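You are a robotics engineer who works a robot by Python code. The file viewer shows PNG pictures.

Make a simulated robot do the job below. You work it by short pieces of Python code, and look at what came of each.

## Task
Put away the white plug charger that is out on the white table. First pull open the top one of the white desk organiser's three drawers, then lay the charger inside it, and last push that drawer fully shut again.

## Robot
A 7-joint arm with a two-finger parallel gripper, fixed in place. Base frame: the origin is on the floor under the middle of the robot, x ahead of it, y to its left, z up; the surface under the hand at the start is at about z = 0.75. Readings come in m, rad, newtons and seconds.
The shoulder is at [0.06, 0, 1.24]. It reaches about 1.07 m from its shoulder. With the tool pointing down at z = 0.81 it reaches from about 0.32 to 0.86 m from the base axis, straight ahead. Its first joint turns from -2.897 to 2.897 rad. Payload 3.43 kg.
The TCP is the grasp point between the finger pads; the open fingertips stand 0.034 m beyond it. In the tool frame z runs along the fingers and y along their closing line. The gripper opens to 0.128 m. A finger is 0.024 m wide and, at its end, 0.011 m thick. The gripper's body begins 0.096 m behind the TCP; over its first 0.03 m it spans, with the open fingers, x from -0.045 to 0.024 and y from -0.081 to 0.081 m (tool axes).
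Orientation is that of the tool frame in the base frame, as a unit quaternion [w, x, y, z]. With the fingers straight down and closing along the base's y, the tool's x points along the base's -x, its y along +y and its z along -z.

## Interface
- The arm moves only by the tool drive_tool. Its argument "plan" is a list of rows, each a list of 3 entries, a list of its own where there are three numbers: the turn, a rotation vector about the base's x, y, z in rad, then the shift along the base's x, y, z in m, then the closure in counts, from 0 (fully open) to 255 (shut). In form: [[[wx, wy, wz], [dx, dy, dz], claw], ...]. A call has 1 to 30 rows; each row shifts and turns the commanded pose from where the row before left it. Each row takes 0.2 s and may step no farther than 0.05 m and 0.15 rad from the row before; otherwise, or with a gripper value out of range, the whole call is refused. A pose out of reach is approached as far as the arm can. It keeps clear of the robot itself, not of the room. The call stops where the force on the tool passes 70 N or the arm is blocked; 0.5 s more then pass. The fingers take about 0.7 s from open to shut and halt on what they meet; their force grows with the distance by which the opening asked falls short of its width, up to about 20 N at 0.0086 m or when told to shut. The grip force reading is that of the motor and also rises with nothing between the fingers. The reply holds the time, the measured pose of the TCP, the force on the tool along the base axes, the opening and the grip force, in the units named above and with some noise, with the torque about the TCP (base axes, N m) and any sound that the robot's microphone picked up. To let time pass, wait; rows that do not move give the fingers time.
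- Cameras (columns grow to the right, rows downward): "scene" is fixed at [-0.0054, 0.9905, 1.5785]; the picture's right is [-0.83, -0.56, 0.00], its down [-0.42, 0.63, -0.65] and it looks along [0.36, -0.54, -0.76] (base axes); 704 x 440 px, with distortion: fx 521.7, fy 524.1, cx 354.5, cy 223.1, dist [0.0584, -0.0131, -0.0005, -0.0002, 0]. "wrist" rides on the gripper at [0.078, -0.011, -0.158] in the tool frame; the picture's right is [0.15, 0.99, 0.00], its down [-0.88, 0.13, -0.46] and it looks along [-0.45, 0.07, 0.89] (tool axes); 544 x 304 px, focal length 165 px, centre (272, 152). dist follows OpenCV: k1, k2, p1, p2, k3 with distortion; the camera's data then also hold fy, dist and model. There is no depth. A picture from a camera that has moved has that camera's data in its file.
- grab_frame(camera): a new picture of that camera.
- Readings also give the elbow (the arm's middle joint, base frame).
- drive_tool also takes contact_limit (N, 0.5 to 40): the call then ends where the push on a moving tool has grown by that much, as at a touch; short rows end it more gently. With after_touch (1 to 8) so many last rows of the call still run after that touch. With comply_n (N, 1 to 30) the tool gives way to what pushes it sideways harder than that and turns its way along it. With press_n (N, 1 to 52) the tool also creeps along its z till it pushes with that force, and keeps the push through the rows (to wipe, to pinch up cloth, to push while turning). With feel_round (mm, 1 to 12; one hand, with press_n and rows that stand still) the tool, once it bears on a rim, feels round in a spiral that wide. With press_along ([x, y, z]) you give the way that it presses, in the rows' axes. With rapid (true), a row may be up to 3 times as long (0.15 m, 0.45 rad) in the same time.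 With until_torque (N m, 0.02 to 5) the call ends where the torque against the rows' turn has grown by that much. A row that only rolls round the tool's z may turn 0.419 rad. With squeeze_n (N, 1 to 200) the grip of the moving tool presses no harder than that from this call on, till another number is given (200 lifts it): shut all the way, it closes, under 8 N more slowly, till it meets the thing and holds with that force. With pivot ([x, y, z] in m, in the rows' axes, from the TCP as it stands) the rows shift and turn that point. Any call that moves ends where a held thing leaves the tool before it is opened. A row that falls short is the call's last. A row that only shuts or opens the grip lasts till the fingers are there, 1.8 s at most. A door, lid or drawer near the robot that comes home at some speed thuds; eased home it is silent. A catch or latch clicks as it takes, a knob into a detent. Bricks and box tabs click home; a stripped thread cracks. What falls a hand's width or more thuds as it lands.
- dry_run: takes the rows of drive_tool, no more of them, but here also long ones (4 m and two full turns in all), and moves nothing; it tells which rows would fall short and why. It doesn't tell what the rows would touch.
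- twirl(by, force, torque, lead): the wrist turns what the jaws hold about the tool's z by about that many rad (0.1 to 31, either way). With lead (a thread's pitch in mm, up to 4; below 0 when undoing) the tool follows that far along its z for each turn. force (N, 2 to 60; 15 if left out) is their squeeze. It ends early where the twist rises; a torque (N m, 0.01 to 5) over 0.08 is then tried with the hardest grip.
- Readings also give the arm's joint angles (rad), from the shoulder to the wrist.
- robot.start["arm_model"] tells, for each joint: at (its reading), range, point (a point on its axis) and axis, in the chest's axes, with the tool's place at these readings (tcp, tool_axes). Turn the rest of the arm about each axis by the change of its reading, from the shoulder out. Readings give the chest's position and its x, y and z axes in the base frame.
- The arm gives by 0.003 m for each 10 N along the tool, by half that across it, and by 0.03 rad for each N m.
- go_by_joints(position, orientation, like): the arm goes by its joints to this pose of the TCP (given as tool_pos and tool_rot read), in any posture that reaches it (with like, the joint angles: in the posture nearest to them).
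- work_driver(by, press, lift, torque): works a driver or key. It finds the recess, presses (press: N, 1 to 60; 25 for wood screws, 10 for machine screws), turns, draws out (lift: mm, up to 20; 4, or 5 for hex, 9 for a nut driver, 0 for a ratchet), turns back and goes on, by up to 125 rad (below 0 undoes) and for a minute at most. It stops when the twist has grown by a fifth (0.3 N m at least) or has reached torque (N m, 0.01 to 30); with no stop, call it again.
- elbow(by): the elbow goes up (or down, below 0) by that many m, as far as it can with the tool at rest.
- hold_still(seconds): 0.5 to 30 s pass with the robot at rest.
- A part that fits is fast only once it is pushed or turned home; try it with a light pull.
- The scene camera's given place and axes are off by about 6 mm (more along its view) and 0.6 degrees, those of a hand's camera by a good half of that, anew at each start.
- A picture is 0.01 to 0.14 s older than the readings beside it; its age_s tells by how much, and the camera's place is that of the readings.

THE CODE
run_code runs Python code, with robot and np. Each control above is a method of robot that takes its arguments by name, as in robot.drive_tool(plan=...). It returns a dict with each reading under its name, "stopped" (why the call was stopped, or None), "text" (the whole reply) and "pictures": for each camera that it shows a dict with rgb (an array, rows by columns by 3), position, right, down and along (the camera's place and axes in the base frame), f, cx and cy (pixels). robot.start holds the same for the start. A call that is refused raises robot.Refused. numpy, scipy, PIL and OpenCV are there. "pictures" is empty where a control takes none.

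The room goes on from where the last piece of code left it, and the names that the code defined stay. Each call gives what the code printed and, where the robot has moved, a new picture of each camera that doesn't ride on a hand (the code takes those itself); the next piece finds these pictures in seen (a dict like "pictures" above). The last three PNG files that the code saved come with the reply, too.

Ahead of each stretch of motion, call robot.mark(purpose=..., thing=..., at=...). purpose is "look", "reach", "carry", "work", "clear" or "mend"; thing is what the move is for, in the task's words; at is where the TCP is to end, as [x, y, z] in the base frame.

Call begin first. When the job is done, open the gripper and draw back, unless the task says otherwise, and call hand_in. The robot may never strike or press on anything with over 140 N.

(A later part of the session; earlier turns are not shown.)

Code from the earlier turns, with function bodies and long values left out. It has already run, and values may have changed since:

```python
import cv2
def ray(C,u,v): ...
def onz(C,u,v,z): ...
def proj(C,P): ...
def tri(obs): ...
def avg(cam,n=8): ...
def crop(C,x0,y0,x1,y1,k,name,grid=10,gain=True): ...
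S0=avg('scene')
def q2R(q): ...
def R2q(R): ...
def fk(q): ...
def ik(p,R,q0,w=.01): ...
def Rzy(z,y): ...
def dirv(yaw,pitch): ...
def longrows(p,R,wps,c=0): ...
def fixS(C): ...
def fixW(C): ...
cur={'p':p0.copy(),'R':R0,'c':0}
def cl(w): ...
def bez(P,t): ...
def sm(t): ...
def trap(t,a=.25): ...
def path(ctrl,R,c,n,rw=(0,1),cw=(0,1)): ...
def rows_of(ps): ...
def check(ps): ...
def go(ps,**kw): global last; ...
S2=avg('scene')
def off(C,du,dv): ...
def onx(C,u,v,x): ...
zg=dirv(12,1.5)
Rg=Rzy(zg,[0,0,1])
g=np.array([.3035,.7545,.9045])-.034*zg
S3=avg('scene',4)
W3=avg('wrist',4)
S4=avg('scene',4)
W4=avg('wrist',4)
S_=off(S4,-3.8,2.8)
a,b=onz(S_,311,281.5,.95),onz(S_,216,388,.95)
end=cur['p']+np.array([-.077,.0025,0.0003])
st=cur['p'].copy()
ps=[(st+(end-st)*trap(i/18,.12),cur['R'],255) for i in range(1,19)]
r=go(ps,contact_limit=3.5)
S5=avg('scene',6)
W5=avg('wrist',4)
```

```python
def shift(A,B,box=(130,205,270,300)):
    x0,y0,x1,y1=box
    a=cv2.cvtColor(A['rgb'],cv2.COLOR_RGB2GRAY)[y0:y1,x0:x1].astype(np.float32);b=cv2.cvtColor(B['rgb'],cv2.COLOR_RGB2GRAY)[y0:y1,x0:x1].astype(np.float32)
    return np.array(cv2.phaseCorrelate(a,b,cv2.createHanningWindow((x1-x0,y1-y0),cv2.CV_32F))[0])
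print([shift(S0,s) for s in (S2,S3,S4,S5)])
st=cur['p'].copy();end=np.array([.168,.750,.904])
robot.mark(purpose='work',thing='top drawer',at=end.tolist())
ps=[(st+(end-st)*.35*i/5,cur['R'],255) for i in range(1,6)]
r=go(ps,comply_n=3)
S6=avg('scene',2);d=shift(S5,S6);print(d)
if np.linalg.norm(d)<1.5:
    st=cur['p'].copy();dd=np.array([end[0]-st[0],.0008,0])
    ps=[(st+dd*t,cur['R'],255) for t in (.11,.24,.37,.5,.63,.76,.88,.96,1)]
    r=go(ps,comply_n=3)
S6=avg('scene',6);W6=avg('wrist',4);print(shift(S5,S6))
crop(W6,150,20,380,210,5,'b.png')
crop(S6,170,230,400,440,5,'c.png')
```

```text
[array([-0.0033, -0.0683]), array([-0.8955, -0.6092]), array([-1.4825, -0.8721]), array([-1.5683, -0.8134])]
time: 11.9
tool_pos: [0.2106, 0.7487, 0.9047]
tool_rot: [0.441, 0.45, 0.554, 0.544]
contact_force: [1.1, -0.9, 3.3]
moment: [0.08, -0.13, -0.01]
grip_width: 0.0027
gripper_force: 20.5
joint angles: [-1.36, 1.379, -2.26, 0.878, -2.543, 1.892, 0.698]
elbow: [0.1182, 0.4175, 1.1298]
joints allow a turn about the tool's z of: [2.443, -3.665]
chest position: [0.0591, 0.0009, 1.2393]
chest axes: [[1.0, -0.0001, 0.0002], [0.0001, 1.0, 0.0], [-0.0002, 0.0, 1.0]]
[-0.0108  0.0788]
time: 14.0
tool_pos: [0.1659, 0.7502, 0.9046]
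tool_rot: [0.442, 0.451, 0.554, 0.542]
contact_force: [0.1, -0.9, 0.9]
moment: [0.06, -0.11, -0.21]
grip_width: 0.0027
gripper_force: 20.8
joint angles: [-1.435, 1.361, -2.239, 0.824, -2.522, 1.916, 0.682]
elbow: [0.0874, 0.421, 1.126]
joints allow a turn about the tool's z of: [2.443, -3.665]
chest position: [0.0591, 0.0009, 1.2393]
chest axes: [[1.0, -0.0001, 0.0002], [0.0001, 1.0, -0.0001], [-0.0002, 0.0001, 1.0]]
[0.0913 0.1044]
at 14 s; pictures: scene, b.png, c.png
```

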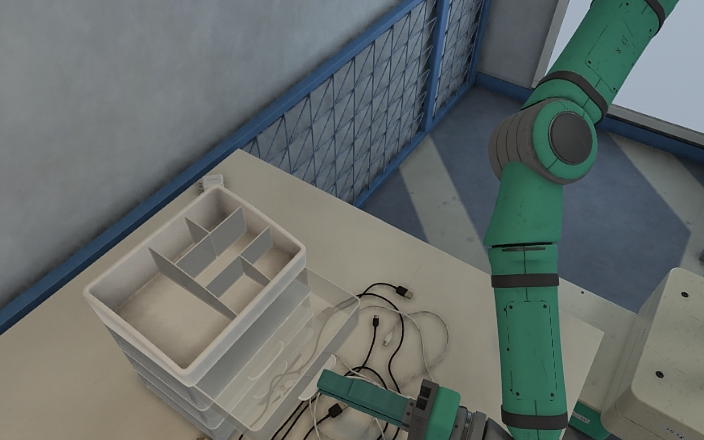

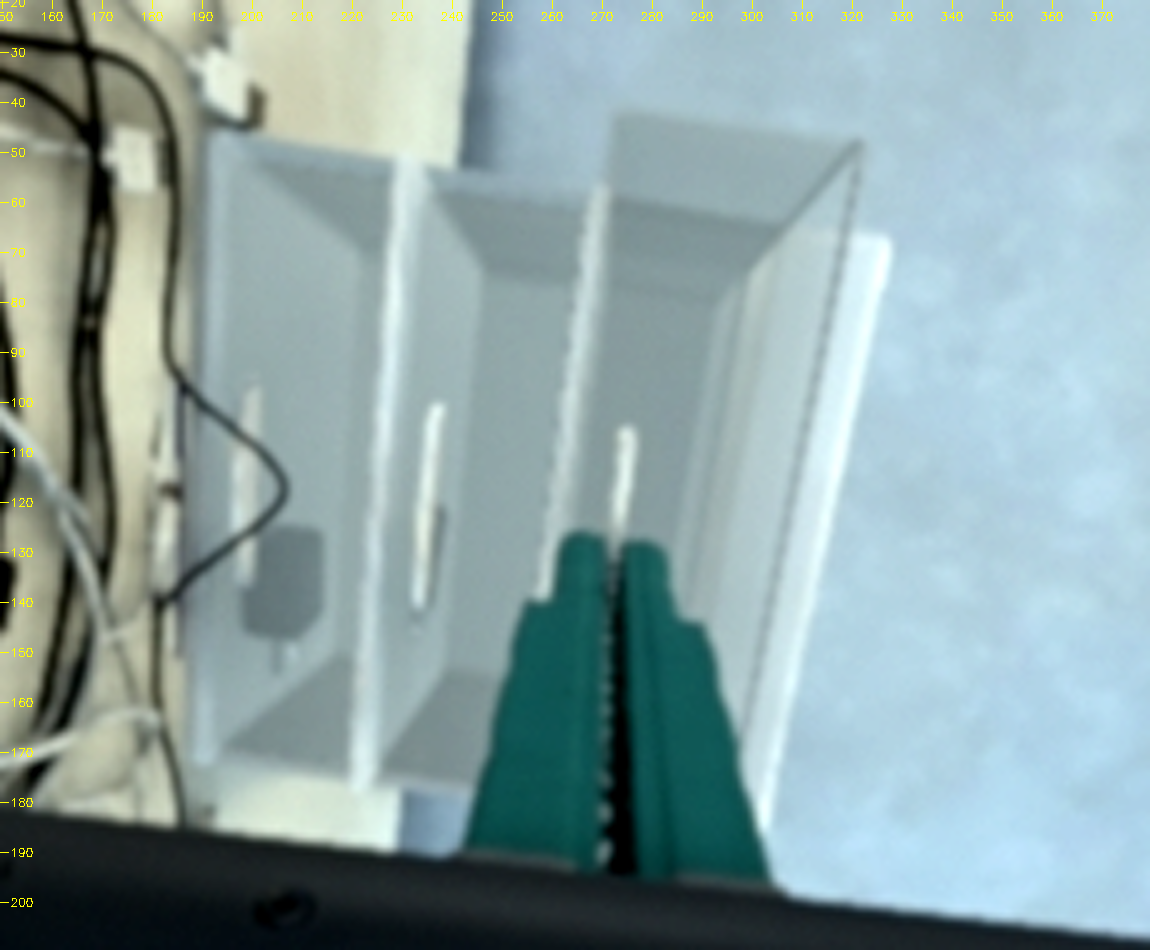

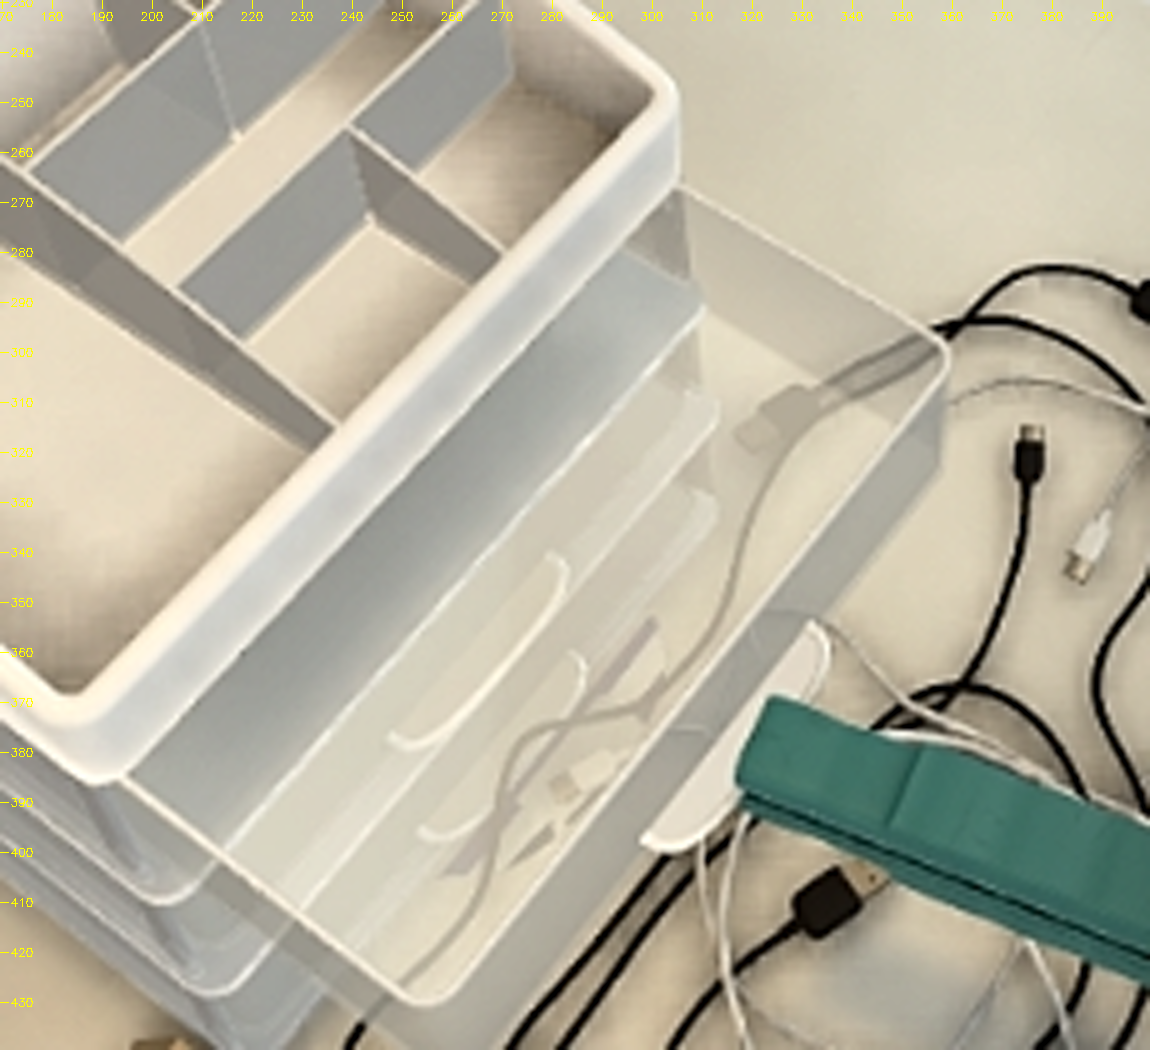

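```python
def handpts(P,Q,w):
    pts=[]
    for sx in (-.012,.012):
        for sy in (-1,1):
            for z,t in ((.034,.011),(0,.016),(-.04,.02),(-.09,.022)):
                pts+= [[sx,sy*(w/2+t),z],[sx,sy*w/2,z]]
    for x in (-.05,.03):
        for y in (-.081,0,.081):
            for z in (-.096,-.15): pts.append([x,y,z])
    for x in (.06,.12):
        for y in (-.04,.02):
            for z in (-.14,-.19): pts.append([x,y,z])
    for a in np.arange(8)*np.pi/4:
        for z in (-.2,-.3): pts.append([.065*np.cos(a),.065*np.sin(a),z])
    return P+Q.apply(np.array(pts))
BOX={'org':([.305,.63,0],[.52,.88,.99]),'drw':([.195,.635,.885],[.31,.875,.955]),'wall':([.8,-2,0],[2,2,3]),'tab':([-.12,.34,0],[.76,1.2,.748])}
def clear(P,Q,c):
    pts=handpts(P,Q,.128*(1-c/255))
    return {k:round(float(np.linalg.norm(np.maximum(0,np.maximum(np.array(a)-pts,pts-np.array(b))),axis=1).min()),3) for k,(a,b) in BOX.items()}
zc=dirv(45,76);Rc=Rzy(zc,[1,-1,0])
hov=np.array([.71,.475,.755])-.034*zc-.09*zc
save=dict(cur)
cur.update(p=cur['p']+[-.025,-.003,0],c=cl(.02))
ps=path([cur['p']+[-.03,-.08,.05],[.17,.45,1.03],[.55,.40,1.0],hov-.07*zc,hov],Rc,cl(.065),28,rw=(.05,.9),cw=(.4,.8))
rows=rows_of(ps);print(max(np.linalg.norm(r[0]) for r in rows),max(np.linalg.norm(r[1]) for r in rows))
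print(robot.dry_run(plan=[[[0,0,0],[-.025,-.003,0],cl(.02)]]+rows)['text'])
q=np.array(r['joint angles'])
for P,Q,c in ps[1::2]:
    q,e=ik(P,Q,q);print(P.round(3),clear(P,Q,c),q.round(2))
print(clear(hov+.09*zc,Rc,cl(.065)))
cur.update(save)
print(robot.dry_run(plan=longrows(cur['p'],cur['R'],[(p[0],p[1]) for p in ps[3::4]]+[(hov+.09*zc,Rc)]))['text'])
```

```text
0.09454974918898879 0.04742104544099721
every row is in reach
[0.139 0.742 0.908] {'org': 0.13, 'drw': 0.02, 'wall': 0.625, 'tab': 0.081} [-1.46  1.37 -2.22  0.85 -2.51  1.96  0.69]
[0.136 0.722 0.919] {'org': 0.132, 'drw': 0.022, 'wall': 0.627, 'tab': 0.095} [-1.43  1.44 -2.26  0.99 -2.39  2.01  0.79]
[0.139 0.683 0.937] {'org': 0.127, 'drw': 0.017, 'wall': 0.622, 'tab': 0.119} [-1.39  1.58 -2.34  1.24 -2.14  2.01  1.02]
[0.165 0.625 0.959] {'org': 0.102, 'drw': 0.002, 'wall': 0.596, 'tab': 0.154} [-1.24  1.71 -2.28  1.54 -2.01  2.01  1.25]
[0.216 0.566 0.976] {'org': 0.074, 'drw': 0.05, 'wall': 0.544, 'tab': 0.187} [-1.01  1.79 -2.18  1.8  -1.96  1.96  1.41]
[0.288 0.515 0.986] {'org': 0.095, 'drw': 0.081, 'wall': 0.47, 'tab': 0.198} [-0.75  1.86 -2.11  1.99 -1.97  1.83  1.46]
[0.374 0.476 0.987] {'org': 0.108, 'drw': 0.116, 'wall': 0.381, 'tab': 0.194} [-0.47  1.9  -2.05  2.07 -2.01  1.64  1.41]
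[0.464 0.452 0.979] {'org': 0.122, 'drw': 0.149, 'wall': 0.29, 'tab': 0.184} [-0.23  1.9  -2.    2.01 -2.01  1.42  1.26]
[0.548 0.44  0.963] {'org': 0.132, 'drw': 0.21, 'wall': 0.205, 'tab': 0.169} [-0.07  1.84 -1.96  1.84 -1.93  1.24  1.06]
[0.616 0.439 0.941] {'org': 0.134, 'drw': 0.271, 'wall': 0.137, 'tab': 0.15} [-0.01  1.74 -1.91  1.61 -1.79  1.14  0.82]
[0.662 0.444 0.915] {'org': 0.148, 'drw': 0.304, 'wall': 0.078, 'tab': 0.128} [-0.02  1.64 -1.87  1.38 -1.67  1.11  0.64]
[0.682 0.45  0.893] {'org': 0.16, 'drw': 0.319, 'wall': 0.047, 'tab': 0.109} [-0.05  1.58 -1.85  1.25 -1.61  1.1   0.54]
[0.688 0.453 0.88 ] {'org': 0.163, 'drw': 0.322, 'wall': 0.04, 'tab': 0.096} [-0.07  1.55 -1.85  1.2  -1.61  1.09  0.51]
[0.689 0.454 0.875] {'org': 0.163, 'drw': 0.322, 'wall': 0.039, 'tab': 0.091} [-0.07  1.55 -1.85  1.19 -1.61  1.09  0.51]
{'org': 0.163, 'drw': 0.324, 'wall': 0.023, 'tab': 0.004}
every row is in reach
at 14 s; pictures: scene
```

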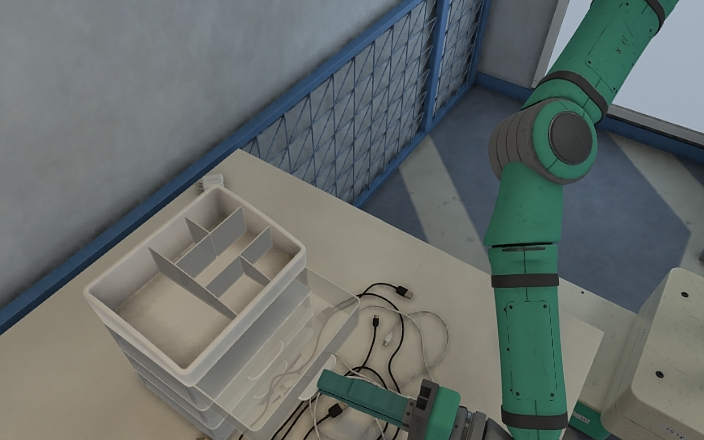

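```python
save=dict(cur)
cur.update(p=cur['p']+[-.025,-.003,0],c=cl(.02))
ctrl=[cur['p']+[-.04,-.02,.13],[.17,.56,1.10],[.53,.42,1.0],hov-.07*zc,hov]
ps=path(ctrl,Rc,cl(.065),28,rw=(.03,.8),cw=(.4,.8))
rows=rows_of(ps);print(max(np.linalg.norm(r[0]) for r in rows),max(np.linalg.norm(r[1]) for r in rows))
print(robot.dry_run(plan=[[[0,0,0],[-.025,-.003,0],cl(.02)]]+rows)['text'])
q=np.array(r['joint angles'])
for P,Q,c in ps[:18]:
    q,e=ik(P,Q,q);print(P.round(3),clear(P,Q,c),q.round(2))
cur.update(save)
```

```text
0.10437309975407838 0.049985627169662074
every row is in reach
[0.14  0.747 0.907] {'org': 0.129, 'drw': 0.019, 'wall': 0.624, 'tab': 0.08} [-1.47  1.36 -2.23  0.81 -2.51  1.94  0.68]
[0.138 0.746 0.913] {'org': 0.13, 'drw': 0.02, 'wall': 0.625, 'tab': 0.087} [-1.47  1.37 -2.22  0.84 -2.5   1.96  0.68]
[0.136 0.743 0.924] {'org': 0.132, 'drw': 0.022, 'wall': 0.627, 'tab': 0.099} [-1.45  1.4  -2.19  0.88 -2.49  1.98  0.7 ]
[0.134 0.738 0.938] {'org': 0.134, 'drw': 0.024, 'wall': 0.629, 'tab': 0.116} [-1.42  1.43 -2.16  0.95 -2.46  2.01  0.73]
[0.133 0.729 0.955] {'org': 0.134, 'drw': 0.026, 'wall': 0.629, 'tab': 0.137} [-1.4   1.51 -2.2   1.03 -2.33  2.01  0.82]
[0.135 0.716 0.973] {'org': 0.131, 'drw': 0.028, 'wall': 0.626, 'tab': 0.161} [-1.37  1.59 -2.2   1.14 -2.21  2.01  0.92]
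[0.144 0.698 0.991] {'org': 0.122, 'drw': 0.025, 'wall': 0.617, 'tab': 0.188} [-1.3   1.66 -2.17  1.27 -2.12  2.01  1.02]
[0.159 0.675 1.007] {'org': 0.108, 'drw': 0.022, 'wall': 0.601, 'tab': 0.212} [-1.21  1.71 -2.11  1.4  -2.06  2.01  1.11]
[0.181 0.65  1.019] {'org': 0.089, 'drw': 0.027, 'wall': 0.578, 'tab': 0.234} [-1.1   1.75 -2.05  1.53 -2.01  2.    1.19]
[0.21  0.624 1.027] {'org': 0.067, 'drw': 0.036, 'wall': 0.549, 'tab': 0.24} [-0.98  1.77 -1.98  1.64 -1.98  1.97  1.25]
[0.243 0.598 1.03 ] {'org': 0.045, 'drw': 0.046, 'wall': 0.516, 'tab': 0.243} [-0.85  1.79 -1.93  1.75 -1.96  1.93  1.3 ]
[0.281 0.573 1.03 ] {'org': 0.038, 'drw': 0.058, 'wall': 0.477, 'tab': 0.241} [-0.71  1.8  -1.88  1.83 -1.95  1.87  1.32]
[0.322 0.549 1.027] {'org': 0.058, 'drw': 0.076, 'wall': 0.434, 'tab': 0.236} [-0.56  1.8  -1.84  1.9  -1.95  1.79  1.31]
[0.366 0.526 1.021] {'org': 0.078, 'drw': 0.106, 'wall': 0.39, 'tab': 0.228} [-0.42  1.79 -1.8   1.93 -1.95  1.7   1.28]
[0.411 0.506 1.012] {'org': 0.096, 'drw': 0.131, 'wall': 0.345, 'tab': 0.219} [-0.29  1.77 -1.77  1.93 -1.95  1.61  1.22]
[0.456 0.489 1.001] {'org': 0.11, 'drw': 0.151, 'wall': 0.3, 'tab': 0.209} [-0.18  1.73 -1.75  1.89 -1.94  1.52  1.14]
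[0.5   0.475 0.989] {'org': 0.119, 'drw': 0.183, 'wall': 0.256, 'tab': 0.198} [-0.09  1.69 -1.73  1.83 -1.9   1.44  1.05]
[0.541 0.463 0.975] {'org': 0.125, 'drw': 0.217, 'wall': 0.212, 'tab': 0.186} [-0.02  1.65 -1.71  1.74 -1.86  1.37  0.94]
at 14 s; pictures: scene
```

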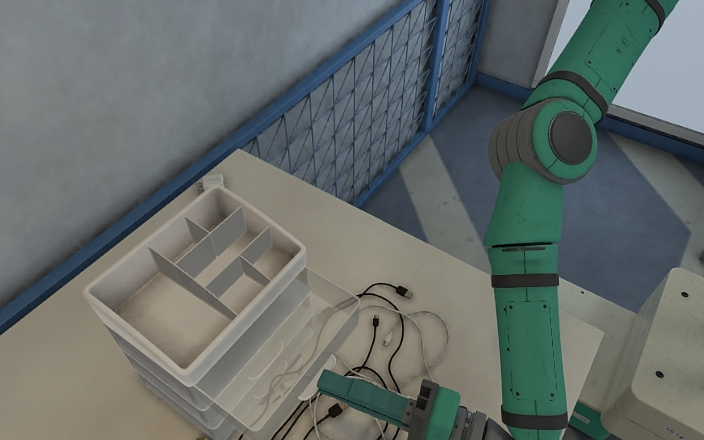

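```python
st=cur['p'].copy();bk=st+[-.027,-.003,0]
robot.mark(purpose='clear',thing='top drawer handle',at=bk.tolist())
c=cl(.022)
r=go([(st,cur['R'],c)]+[(st+(bk-st)*t,cur['R'],c) for t in (.25,.65,1)])
ctrl=[cur['p']+[-.04,-.02,.13],[.16,.55,1.12],[.53,.42,1.0],hov-.07*zc,hov]
ps=path(ctrl,Rc,cl(.065),30,rw=(.02,.8),cw=(.4,.8))
robot.mark(purpose='reach',thing='white plug charger',at=hov.tolist())
if not r['stopped']: r=go(ps)
S7=avg('scene',6);W7=avg('wrist',8)
crop(W7,0,0,544,304,3,'a.png',grid=20,gain=False)
crop(W7,230,80,320,160,12,'b.png',grid=5)
crop(S7,160,100,260,210,9,'c.png')
```

```text
time: 15.2
tool_pos: [0.1397, 0.7471, 0.9036]
tool_rot: [0.442, 0.451, 0.554, 0.542]
contact_force: [0.0, 0.4, 0.4]
moment: [0.01, 0.03, 0.0]
grip_width: 0.0216
gripper_force: 0.0
joint angles: [-1.48, 1.353, -2.227, 0.799, -2.512, 1.939, 0.681]
elbow: [0.0629, 0.4194, 1.1216]
joints allow a turn about the tool's z of: [2.443, -3.665]
chest position: [0.0592, 0.001, 1.2393]
chest axes: [[1.0, -0.0001, 0.0001], [0.0001, 1.0, -0.0001], [-0.0001, 0.0001, 1.0]]
time: 21.7
tool_pos: [0.6904, 0.4527, 0.875]
tool_rot: [-0.05, 0.917, 0.38, 0.115]
contact_force: [-0.8, -0.2, -0.2]
moment: [0.02, 0.03, 0.0]
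grip_width: 0.0648
gripper_force: 0.1
joint angles: [-0.065, 1.536, -1.834, 1.187, -1.621, 1.089, 0.504]
elbow: [0.4913, 0.0683, 1.2139]
joints allow a turn about the tool's z of: [2.443, -3.491]
chest position: [0.0594, 0.0008, 1.2392]
chest axes: [[1.0, -0.0005, 0.0], [0.0005, 1.0, -0.0001], [0.0, 0.0001, 1.0]]
at 22 s; pictures: scene, a.png, b.png, c.png
```

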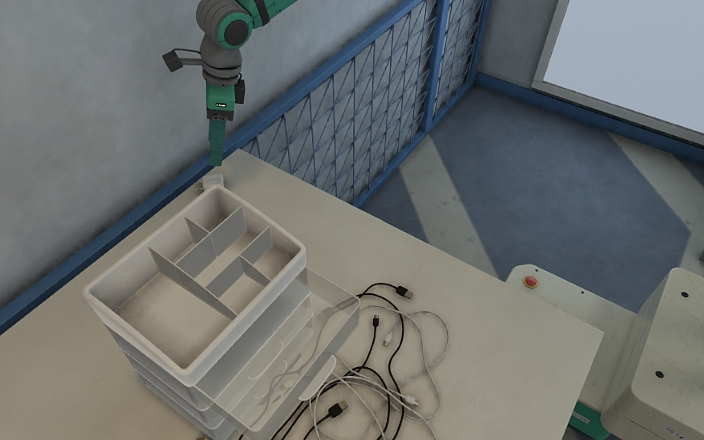

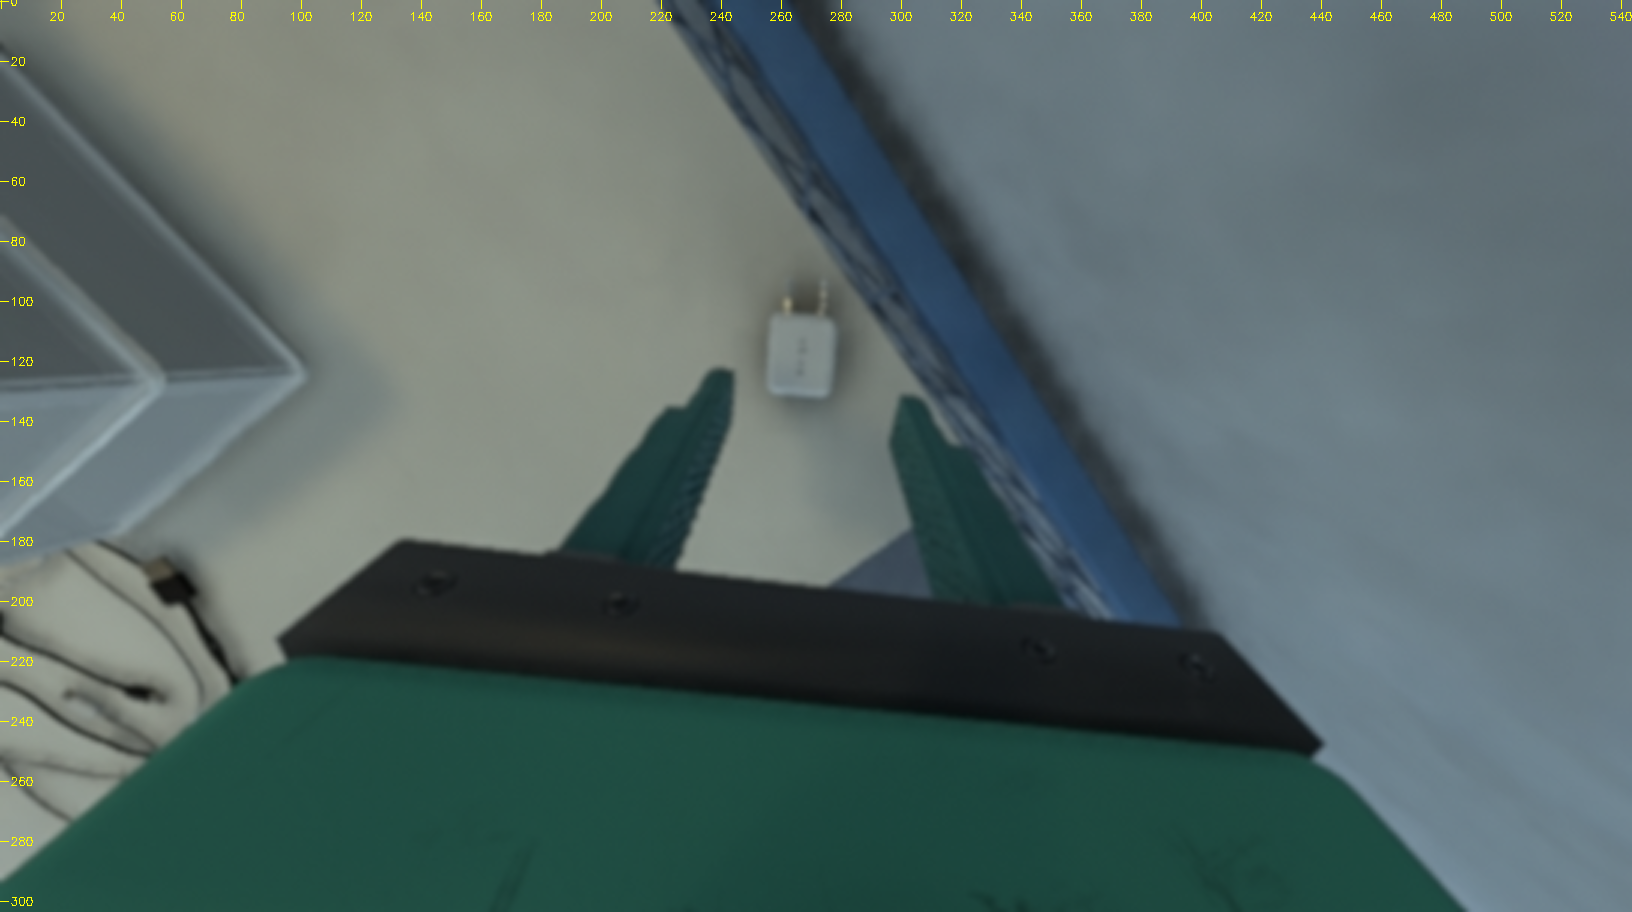

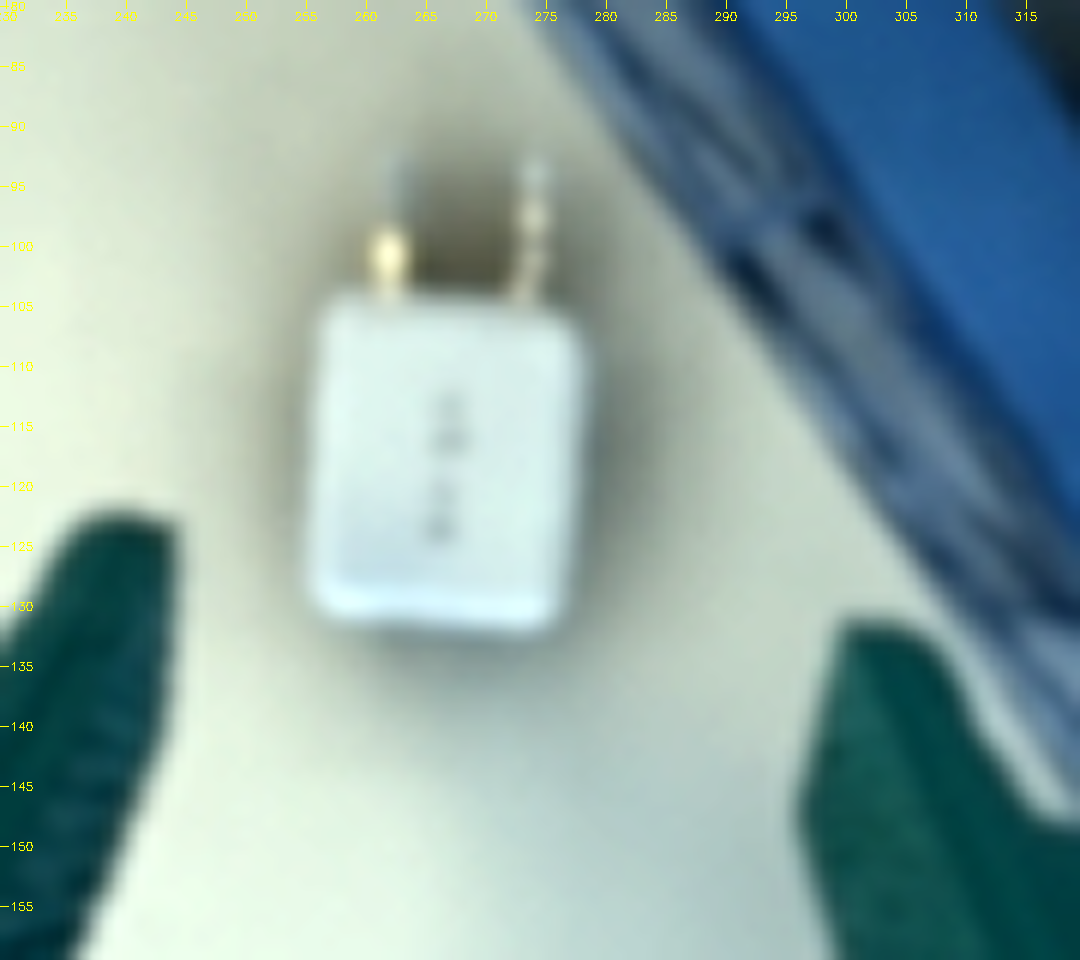

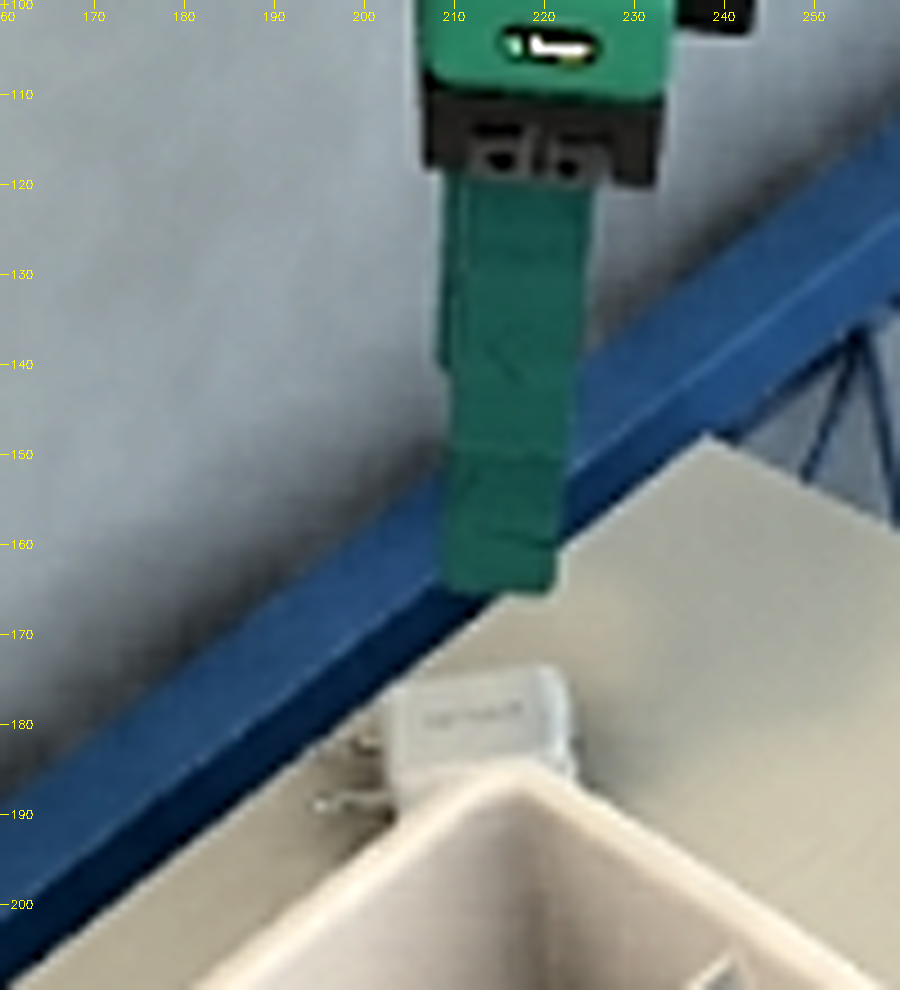

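```python
p=np.array(r['tool_pos']);R=q2R(r['tool_rot'])
for sy in (1,-1):
    pts=[p+R.apply([sx*.012,sy*yy,.034]) for sx in (1,-1) for yy in (.0324,.0434)]
    print(proj(S7,pts).round(1).tolist(),proj(W7,pts).round(1).tolist())
pr=proj(S7,[p+R.apply([0,-.042,.034])])[0];du,dv=np.array([215,165.3])-pr;print(du,dv)
S_=off(S7,du,dv);W_=off(W7,.3,-2)
c0=tri([(S_,212,179),(W_,266.7,118.5)]);print('logo',c0)
print('prong',tri([(S_,195,189),(W_,262.7,93.5)]))
zt=c0[0][2]
cs=np.array([onz(W_,*p,zt) for p in [(256.2,104.2),(278.4,105.3),(276.8,132.6),(254.8,131.3)]]);print(cs,cs.mean(0))
ax=(cs[0]+cs[1]-cs[2]-cs[3])/2;wd=(cs[1]+cs[2]-cs[0]-cs[3])/2
print(np.linalg.norm(ax),np.degrees(np.arctan2(ax[1],ax[0])),np.linalg.norm(wd),np.degrees(np.arctan2(wd[1],wd[0])))
for z in (.74,.745,.75,.755): print(z,'edge',onz(W_,283,93,z),onz(W_,305,125,z),onz(S_,230,154,z),onz(S_,180,193,z))
print('usb',tri([(off(S0,-3.5,2.8),328,311.5),(W_,58,194.5)]))
```

```text
[[210.7, 142.3], [210.6, 139.0], [222.4, 143.1], [222.2, 139.8]] [[299.8, 131.8], [308.5, 133.0], [295.8, 149.0], [304.0, 150.1]]
[[211.5, 162.7], [211.6, 166.3], [223.6, 163.3], [223.8, 166.9]] [[247.5, 124.5], [238.4, 123.2], [246.1, 142.4], [237.4, 141.3]]
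-2.6860334030077695 -0.8406329680622946
logo (array([0.7014, 0.4785, 0.7765]), [array([ 0.4, -0.1]), array([-0. , -0.5])])
prong (array([0.7203, 0.5141, 0.7648]), [array([ 0.4, -0.1]), array([ 0. , -0.6])])
[[0.7012 0.5057 0.7765]
 [0.7284 0.4832 0.7765]
 [0.7004 0.4497 0.7765]
 [0.6728 0.4732 0.7765]] [0.7007 0.4779 0.7765]
0.04338185772170765 49.46695805225388 0.03580973104317541 -40.0219901885192
0.74 edge [0.7504 0.4949 0.74  ] [0.75   0.4244 0.74  ] [0.7576 0.37   0.74  ] [0.7616 0.5275 0.74  ]
0.745 edge [0.7497 0.4948 0.745 ] [0.7493 0.4254 0.745 ] [0.753  0.3737 0.745 ] [0.757  0.5302 0.745 ]
0.75 edge [0.749  0.4946 0.75  ] [0.7486 0.4264 0.75  ] [0.7485 0.3774 0.75  ] [0.7524 0.533  0.75  ]
0.755 edge [0.7483 0.4945 0.755 ] [0.7479 0.4274 0.755 ] [0.7439 0.3811 0.755 ] [0.7478 0.5357 0.755 ]
usb (array([0.3096, 0.5969, 0.7599]), [array([-1. ,  0.7]), array([0.2, 1.2])])
at 22 s; pictures: none, as the robot has not moved
```

```python
zc=dirv(49.7,76);a=np.radians(49.7);Rc=Rzy(zc,[np.sin(a),-np.cos(a),0])
tip=np.array([.7022,.4775,.765])+zc*.007
g=tip-.034*zc
robot.mark(purpose='reach',thing='white plug charger',at=g.tolist())
ps=path([g-.05*zc,g-.012*zc],Rc,cl(.058),7,rw=(0,.7))
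r=go(ps)
r=go(path([g],Rc,cl(.058),3),contact_limit=4)
W8=avg('wrist',3);crop(W8,220,80,330,180,8,'a.png')
r=go([(cur['p'],cur['R'],255)])
S9=avg('scene',4);W9=avg('wrist',4)
crop(W9,220,80,330,180,8,'b.png')
crop(S9,160,110,260,210,9,'c.png')
```

```text
time: 23.4
tool_pos: [0.698, 0.4694, 0.8018]
tool_rot: [-0.055, 0.9, 0.416, 0.113]
contact_force: [-0.4, -0.6, 0.2]
moment: [-0.04, -0.01, 0.0]
grip_width: 0.0587
gripper_force: 0.1
joint angles: [-0.14, 1.424, -1.854, 1.018, -1.634, 1.014, 0.346]
elbow: [0.481, 0.0975, 1.1663]
joints allow a turn about the tool's z of: [2.618, -3.316]
chest position: [0.0596, 0.0008, 1.2392]
chest axes: [[1.0, 0.0002, 0.0], [-0.0002, 1.0, -0.0001], [0.0, 0.0001, 1.0]]
time: 25.1
tool_pos: [0.6997, 0.47, 0.793]
tool_rot: [-0.054, 0.901, 0.416, 0.114]
contact_force: [0.5, 0.1, 0.4]
moment: [-0.03, -0.02, -0.02]
grip_width: 0.0587
gripper_force: 0.0
joint angles: [-0.154, 1.407, -1.855, 0.984, -1.634, 1.004, 0.328]
elbow: [0.4753, 0.1043, 1.1601]
joints allow a turn about the tool's z of: [2.618, -3.316]
chest position: [0.0595, 0.0008, 1.2392]
chest axes: [[1.0, -0.0003, 0.0001], [0.0003, 1.0, -0.0001], [-0.0001, 0.0001, 1.0]]
time: 26.9
tool_pos: [0.6975, 0.4714, 0.7913]
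tool_rot: [-0.054, 0.9, 0.417, 0.113]
contact_force: [0.1, -0.6, 3.2]
mean force: [-0.03, -0.16, 0.61]
moment: [0.0, 0.01, 0.0]
grip_width: 0.0349
gripper_force: 20.2
joint angles: [-0.154, 1.407, -1.857, 0.988, -1.635, 1.004, 0.332]
elbow: [0.4753, 0.1043, 1.1601]
joints allow a turn about the tool's z of: [2.618, -3.316]
chest position: [0.0594, 0.0008, 1.2392]
chest axes: [[1.0, 0.0001, 0.0001], [-0.0001, 1.0, 0.0], [-0.0001, 0.0, 1.0]]
at 27 s; pictures: scene, a.png, b.png, c.png
```

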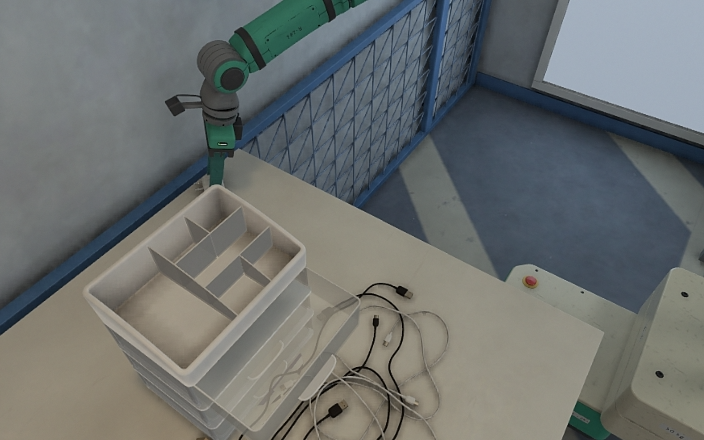

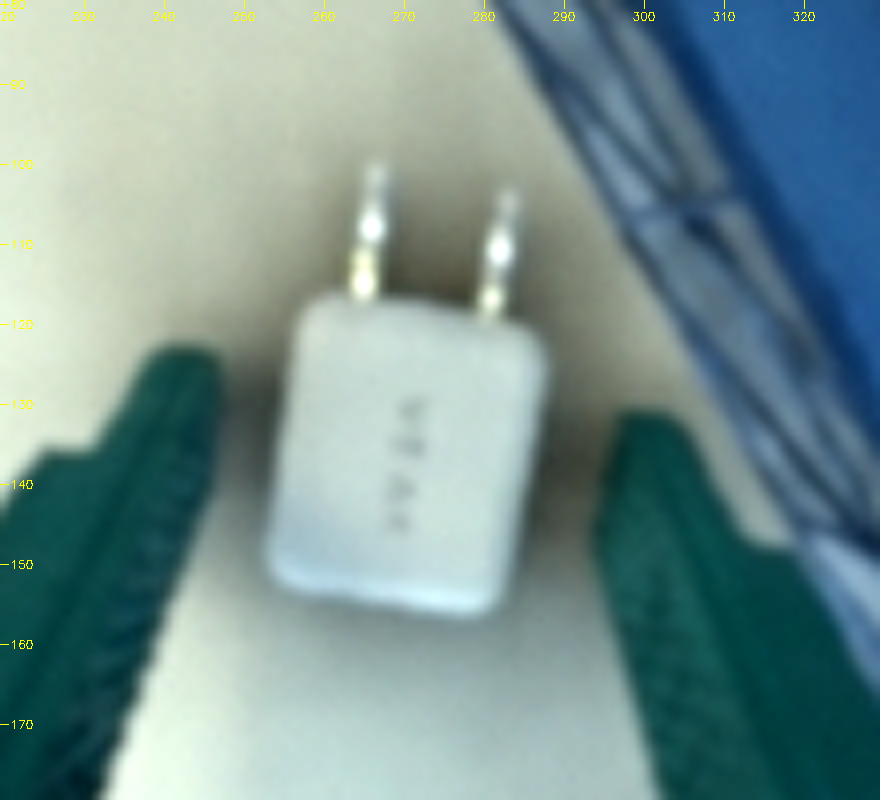

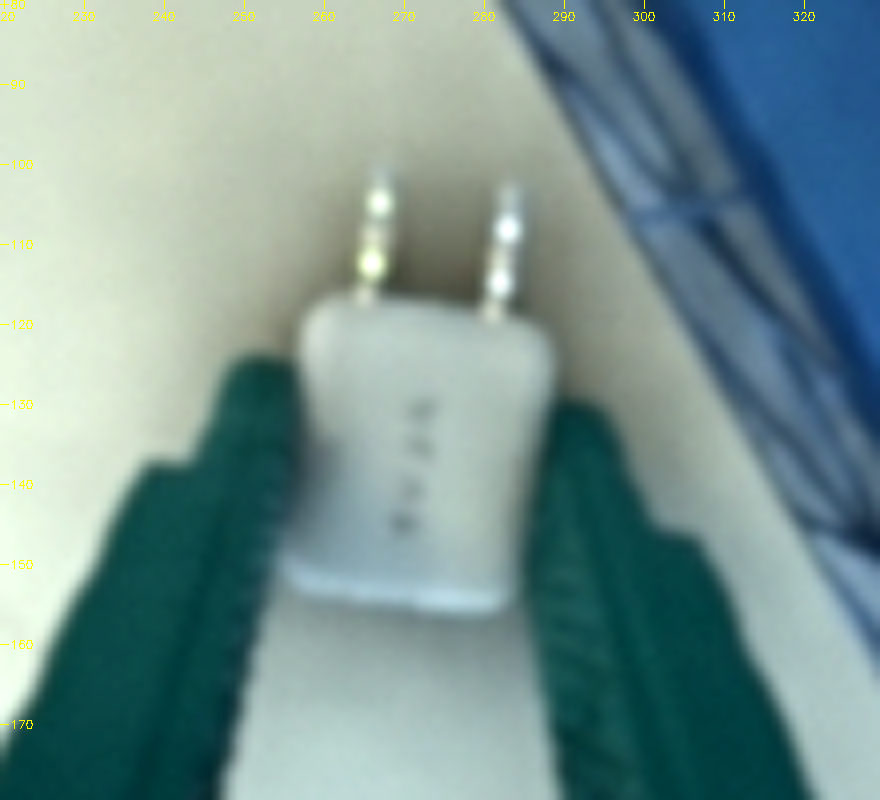

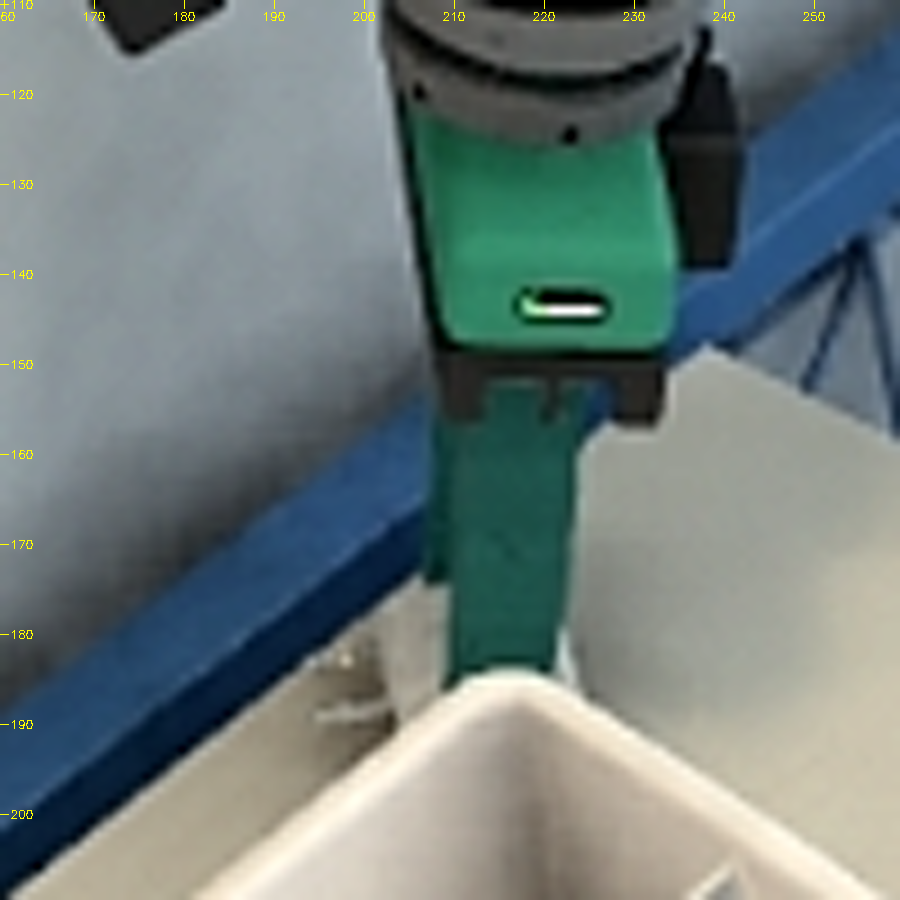

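```python
crop(S9,170,230,400,440,5,'c.png')
S_=off(S9,-3.3,2.8)
print('drawer front rim',[onz(S_,*p,.95) for p in [(356,306),(262,426)]],'sides',onz(S_,330,282,.95),onz(S_,225,410,.95))
print('tab',[onz(S_,*p,.9049) for p in [(331.5,353.5),(298,397.5)]])
print('frame',[onz(off(S9,-3.8,2.8),*p,.952) for p in [(303,269),(197,382)]])
print(shift(S6,S9,(300,260,365,335)),shift(S6,S9))
zd=dirv(0,76);Rd=Rzy(zd,[0,-1,0])
ofs=.027
above=np.array([.244,.748,1.005])-ofs*zd
ps=path([cur['p']-.15*zc,[.62,.45,1.10],[.36,.60,1.13],above+[-.01,0,.09],above],Rd,255,26,rw=(.12,.9))
check(ps)
q=np.array(r['joint angles'])
for P,Q,c in ps[1::2]:
    q,e=ik(P,Q,q);print(P.round(3),clear(P,Q,cl(.036)),q.round(2))
```

```text
drawer front rim [array([0.2085, 0.6577, 0.95  ]), array([0.2107, 0.8576, 0.95  ])] sides [0.2624 0.6448 0.95  ] [0.2605 0.8676 0.95  ]
tab [array([0.21  , 0.7176, 0.9049]), array([0.2106, 0.7936, 0.9049])]
frame [array([0.3076, 0.6487, 0.952 ]), array([0.3127, 0.8607, 0.952 ])]
[0.0559 0.5364] [-0.0235  0.0592]
max step 0.05703015373051833 0.046374619448451115 every row is in reach
[0.696 0.47  0.803] {'org': 0.156, 'drw': 0.322, 'wall': 0.035, 'tab': 0.019} [-0.15  1.43 -1.85  1.01 -1.63  1.02  0.34]
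[0.689 0.465 0.837] {'org': 0.155, 'drw': 0.319, 'wall': 0.042, 'tab': 0.054} [-0.11  1.48 -1.85  1.11 -1.63  1.06  0.4 ]
[0.671 0.462 0.894] {'org': 0.145, 'drw': 0.305, 'wall': 0.058, 'tab': 0.11} [-0.06  1.57 -1.83  1.25 -1.62  1.11  0.52]
[0.634 0.47  0.961] {'org': 0.136, 'drw': 0.279, 'wall': 0.091, 'tab': 0.177} [-0.05  1.67 -1.79  1.39 -1.59  1.19  0.73]
[0.58  0.493 1.017] {'org': 0.118, 'drw': 0.248, 'wall': 0.141, 'tab': 0.234} [-0.09  1.76 -1.75  1.5  -1.57  1.26  0.98]
[0.513 0.53  1.06 ] {'org': 0.076, 'drw': 0.214, 'wall': 0.205, 'tab': 0.276} [-0.18  1.84 -1.73  1.55 -1.53  1.34  1.23]
[0.439 0.577 1.087] {'org': 0.067, 'drw': 0.153, 'wall': 0.277, 'tab': 0.303} [-0.33  1.89 -1.72  1.53 -1.49  1.41  1.46]
[0.366 0.63  1.099] {'org': 0.073, 'drw': 0.117, 'wall': 0.349, 'tab': 0.315} [-0.51  1.9  -1.74  1.45 -1.47  1.47  1.66]
[0.303 0.681 1.097] {'org': 0.071, 'drw': 0.106, 'wall': 0.412, 'tab': 0.313} [-0.7   1.88 -1.77  1.3  -1.46  1.53  1.81]
[0.258 0.722 1.08 ] {'org': 0.065, 'drw': 0.089, 'wall': 0.458, 'tab': 0.296} [-0.86  1.84 -1.8   1.14 -1.46  1.56  1.9 ]
[0.24  0.742 1.056] {'org': 0.058, 'drw': 0.066, 'wall': 0.477, 'tab': 0.273} [-0.94  1.79 -1.83  1.04 -1.48  1.56  1.93]
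[0.237 0.748 1.038] {'org': 0.051, 'drw': 0.047, 'wall': 0.48, 'tab': 0.254} [-0.96  1.77 -1.84  1.01 -1.49  1.54  1.94]
[0.237 0.748 1.031] {'org': 0.049, 'drw': 0.04, 'wall': 0.48, 'tab': 0.247} [-0.96  1.76 -1.84  1.01 -1.49  1.53  1.94]
at 27 s; pictures: scene, c.png
```

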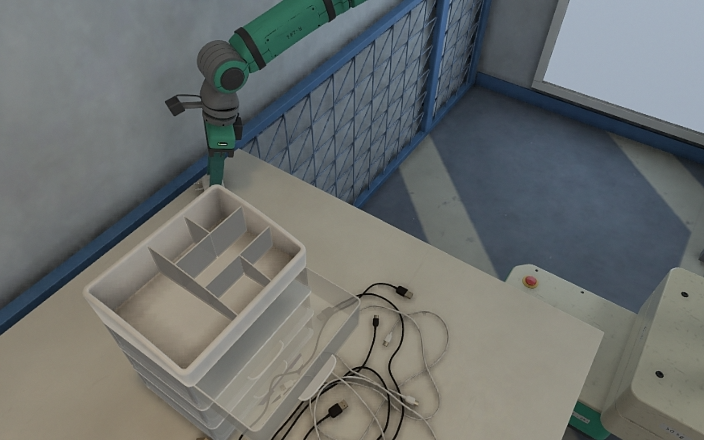

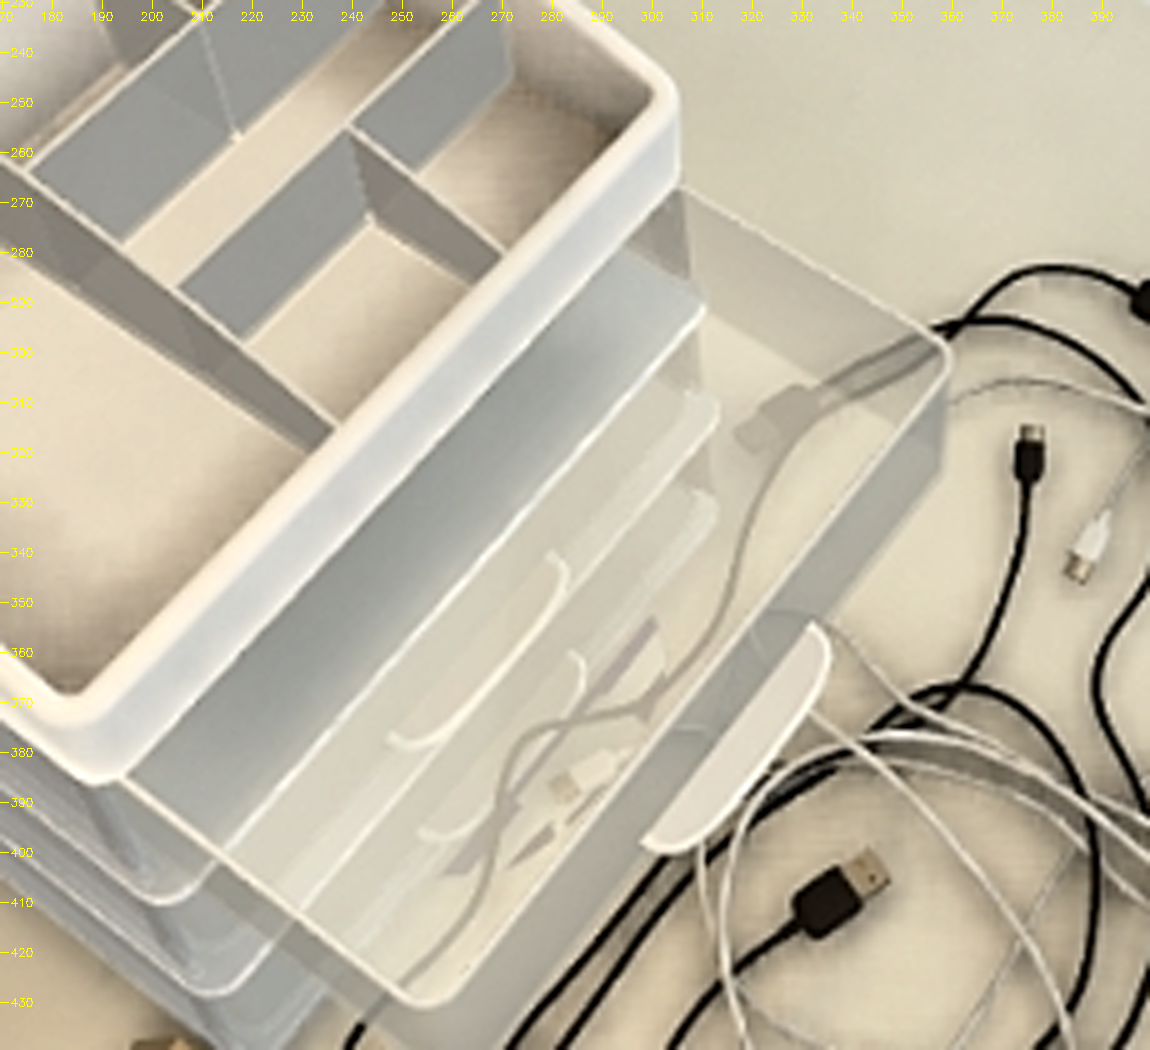

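```python
above=np.array([.245,.75,1.0])-ofs*zd
ps=path([cur['p']-.15*zc,[.62,.45,1.10],[.35,.59,1.12],above+[-.01,0,.09],above],Rd,255,26,rw=(.12,.9))
robot.mark(purpose='carry',thing='white plug charger',at=(np.array([.262,.752,.902])-ofs*zd).tolist())
r=go(ps)
S10=avg('scene',4);W10=avg('wrist',6)
crop(W10,130,20,420,210,4,'a.png',grid=20)
crop(S10,170,230,400,440,5,'c.png')
```

```text
time: 33.1
tool_pos: [0.24, 0.7494, 1.0265]
tool_rot: [-0.001, 0.992, -0.002, 0.126]
contact_force: [0.5, -0.4, -1.5]
moment: [-0.02, 0.03, -0.02]
grip_width: 0.0349
gripper_force: 20.3
joint angles: [-0.962, 1.752, -1.845, 1.005, -1.506, 1.527, 1.948]
elbow: [0.2746, 0.3722, 1.3051]
joints allow a turn about the tool's z of: [1.047, -4.887]
chest position: [0.0593, 0.0009, 1.2392]
chest axes: [[1.0, 0.0, 0.0001], [0.0, 1.0, -0.0001], [-0.0001, 0.0001, 1.0]]
at 33 s; pictures: scene, a.png, c.png
```

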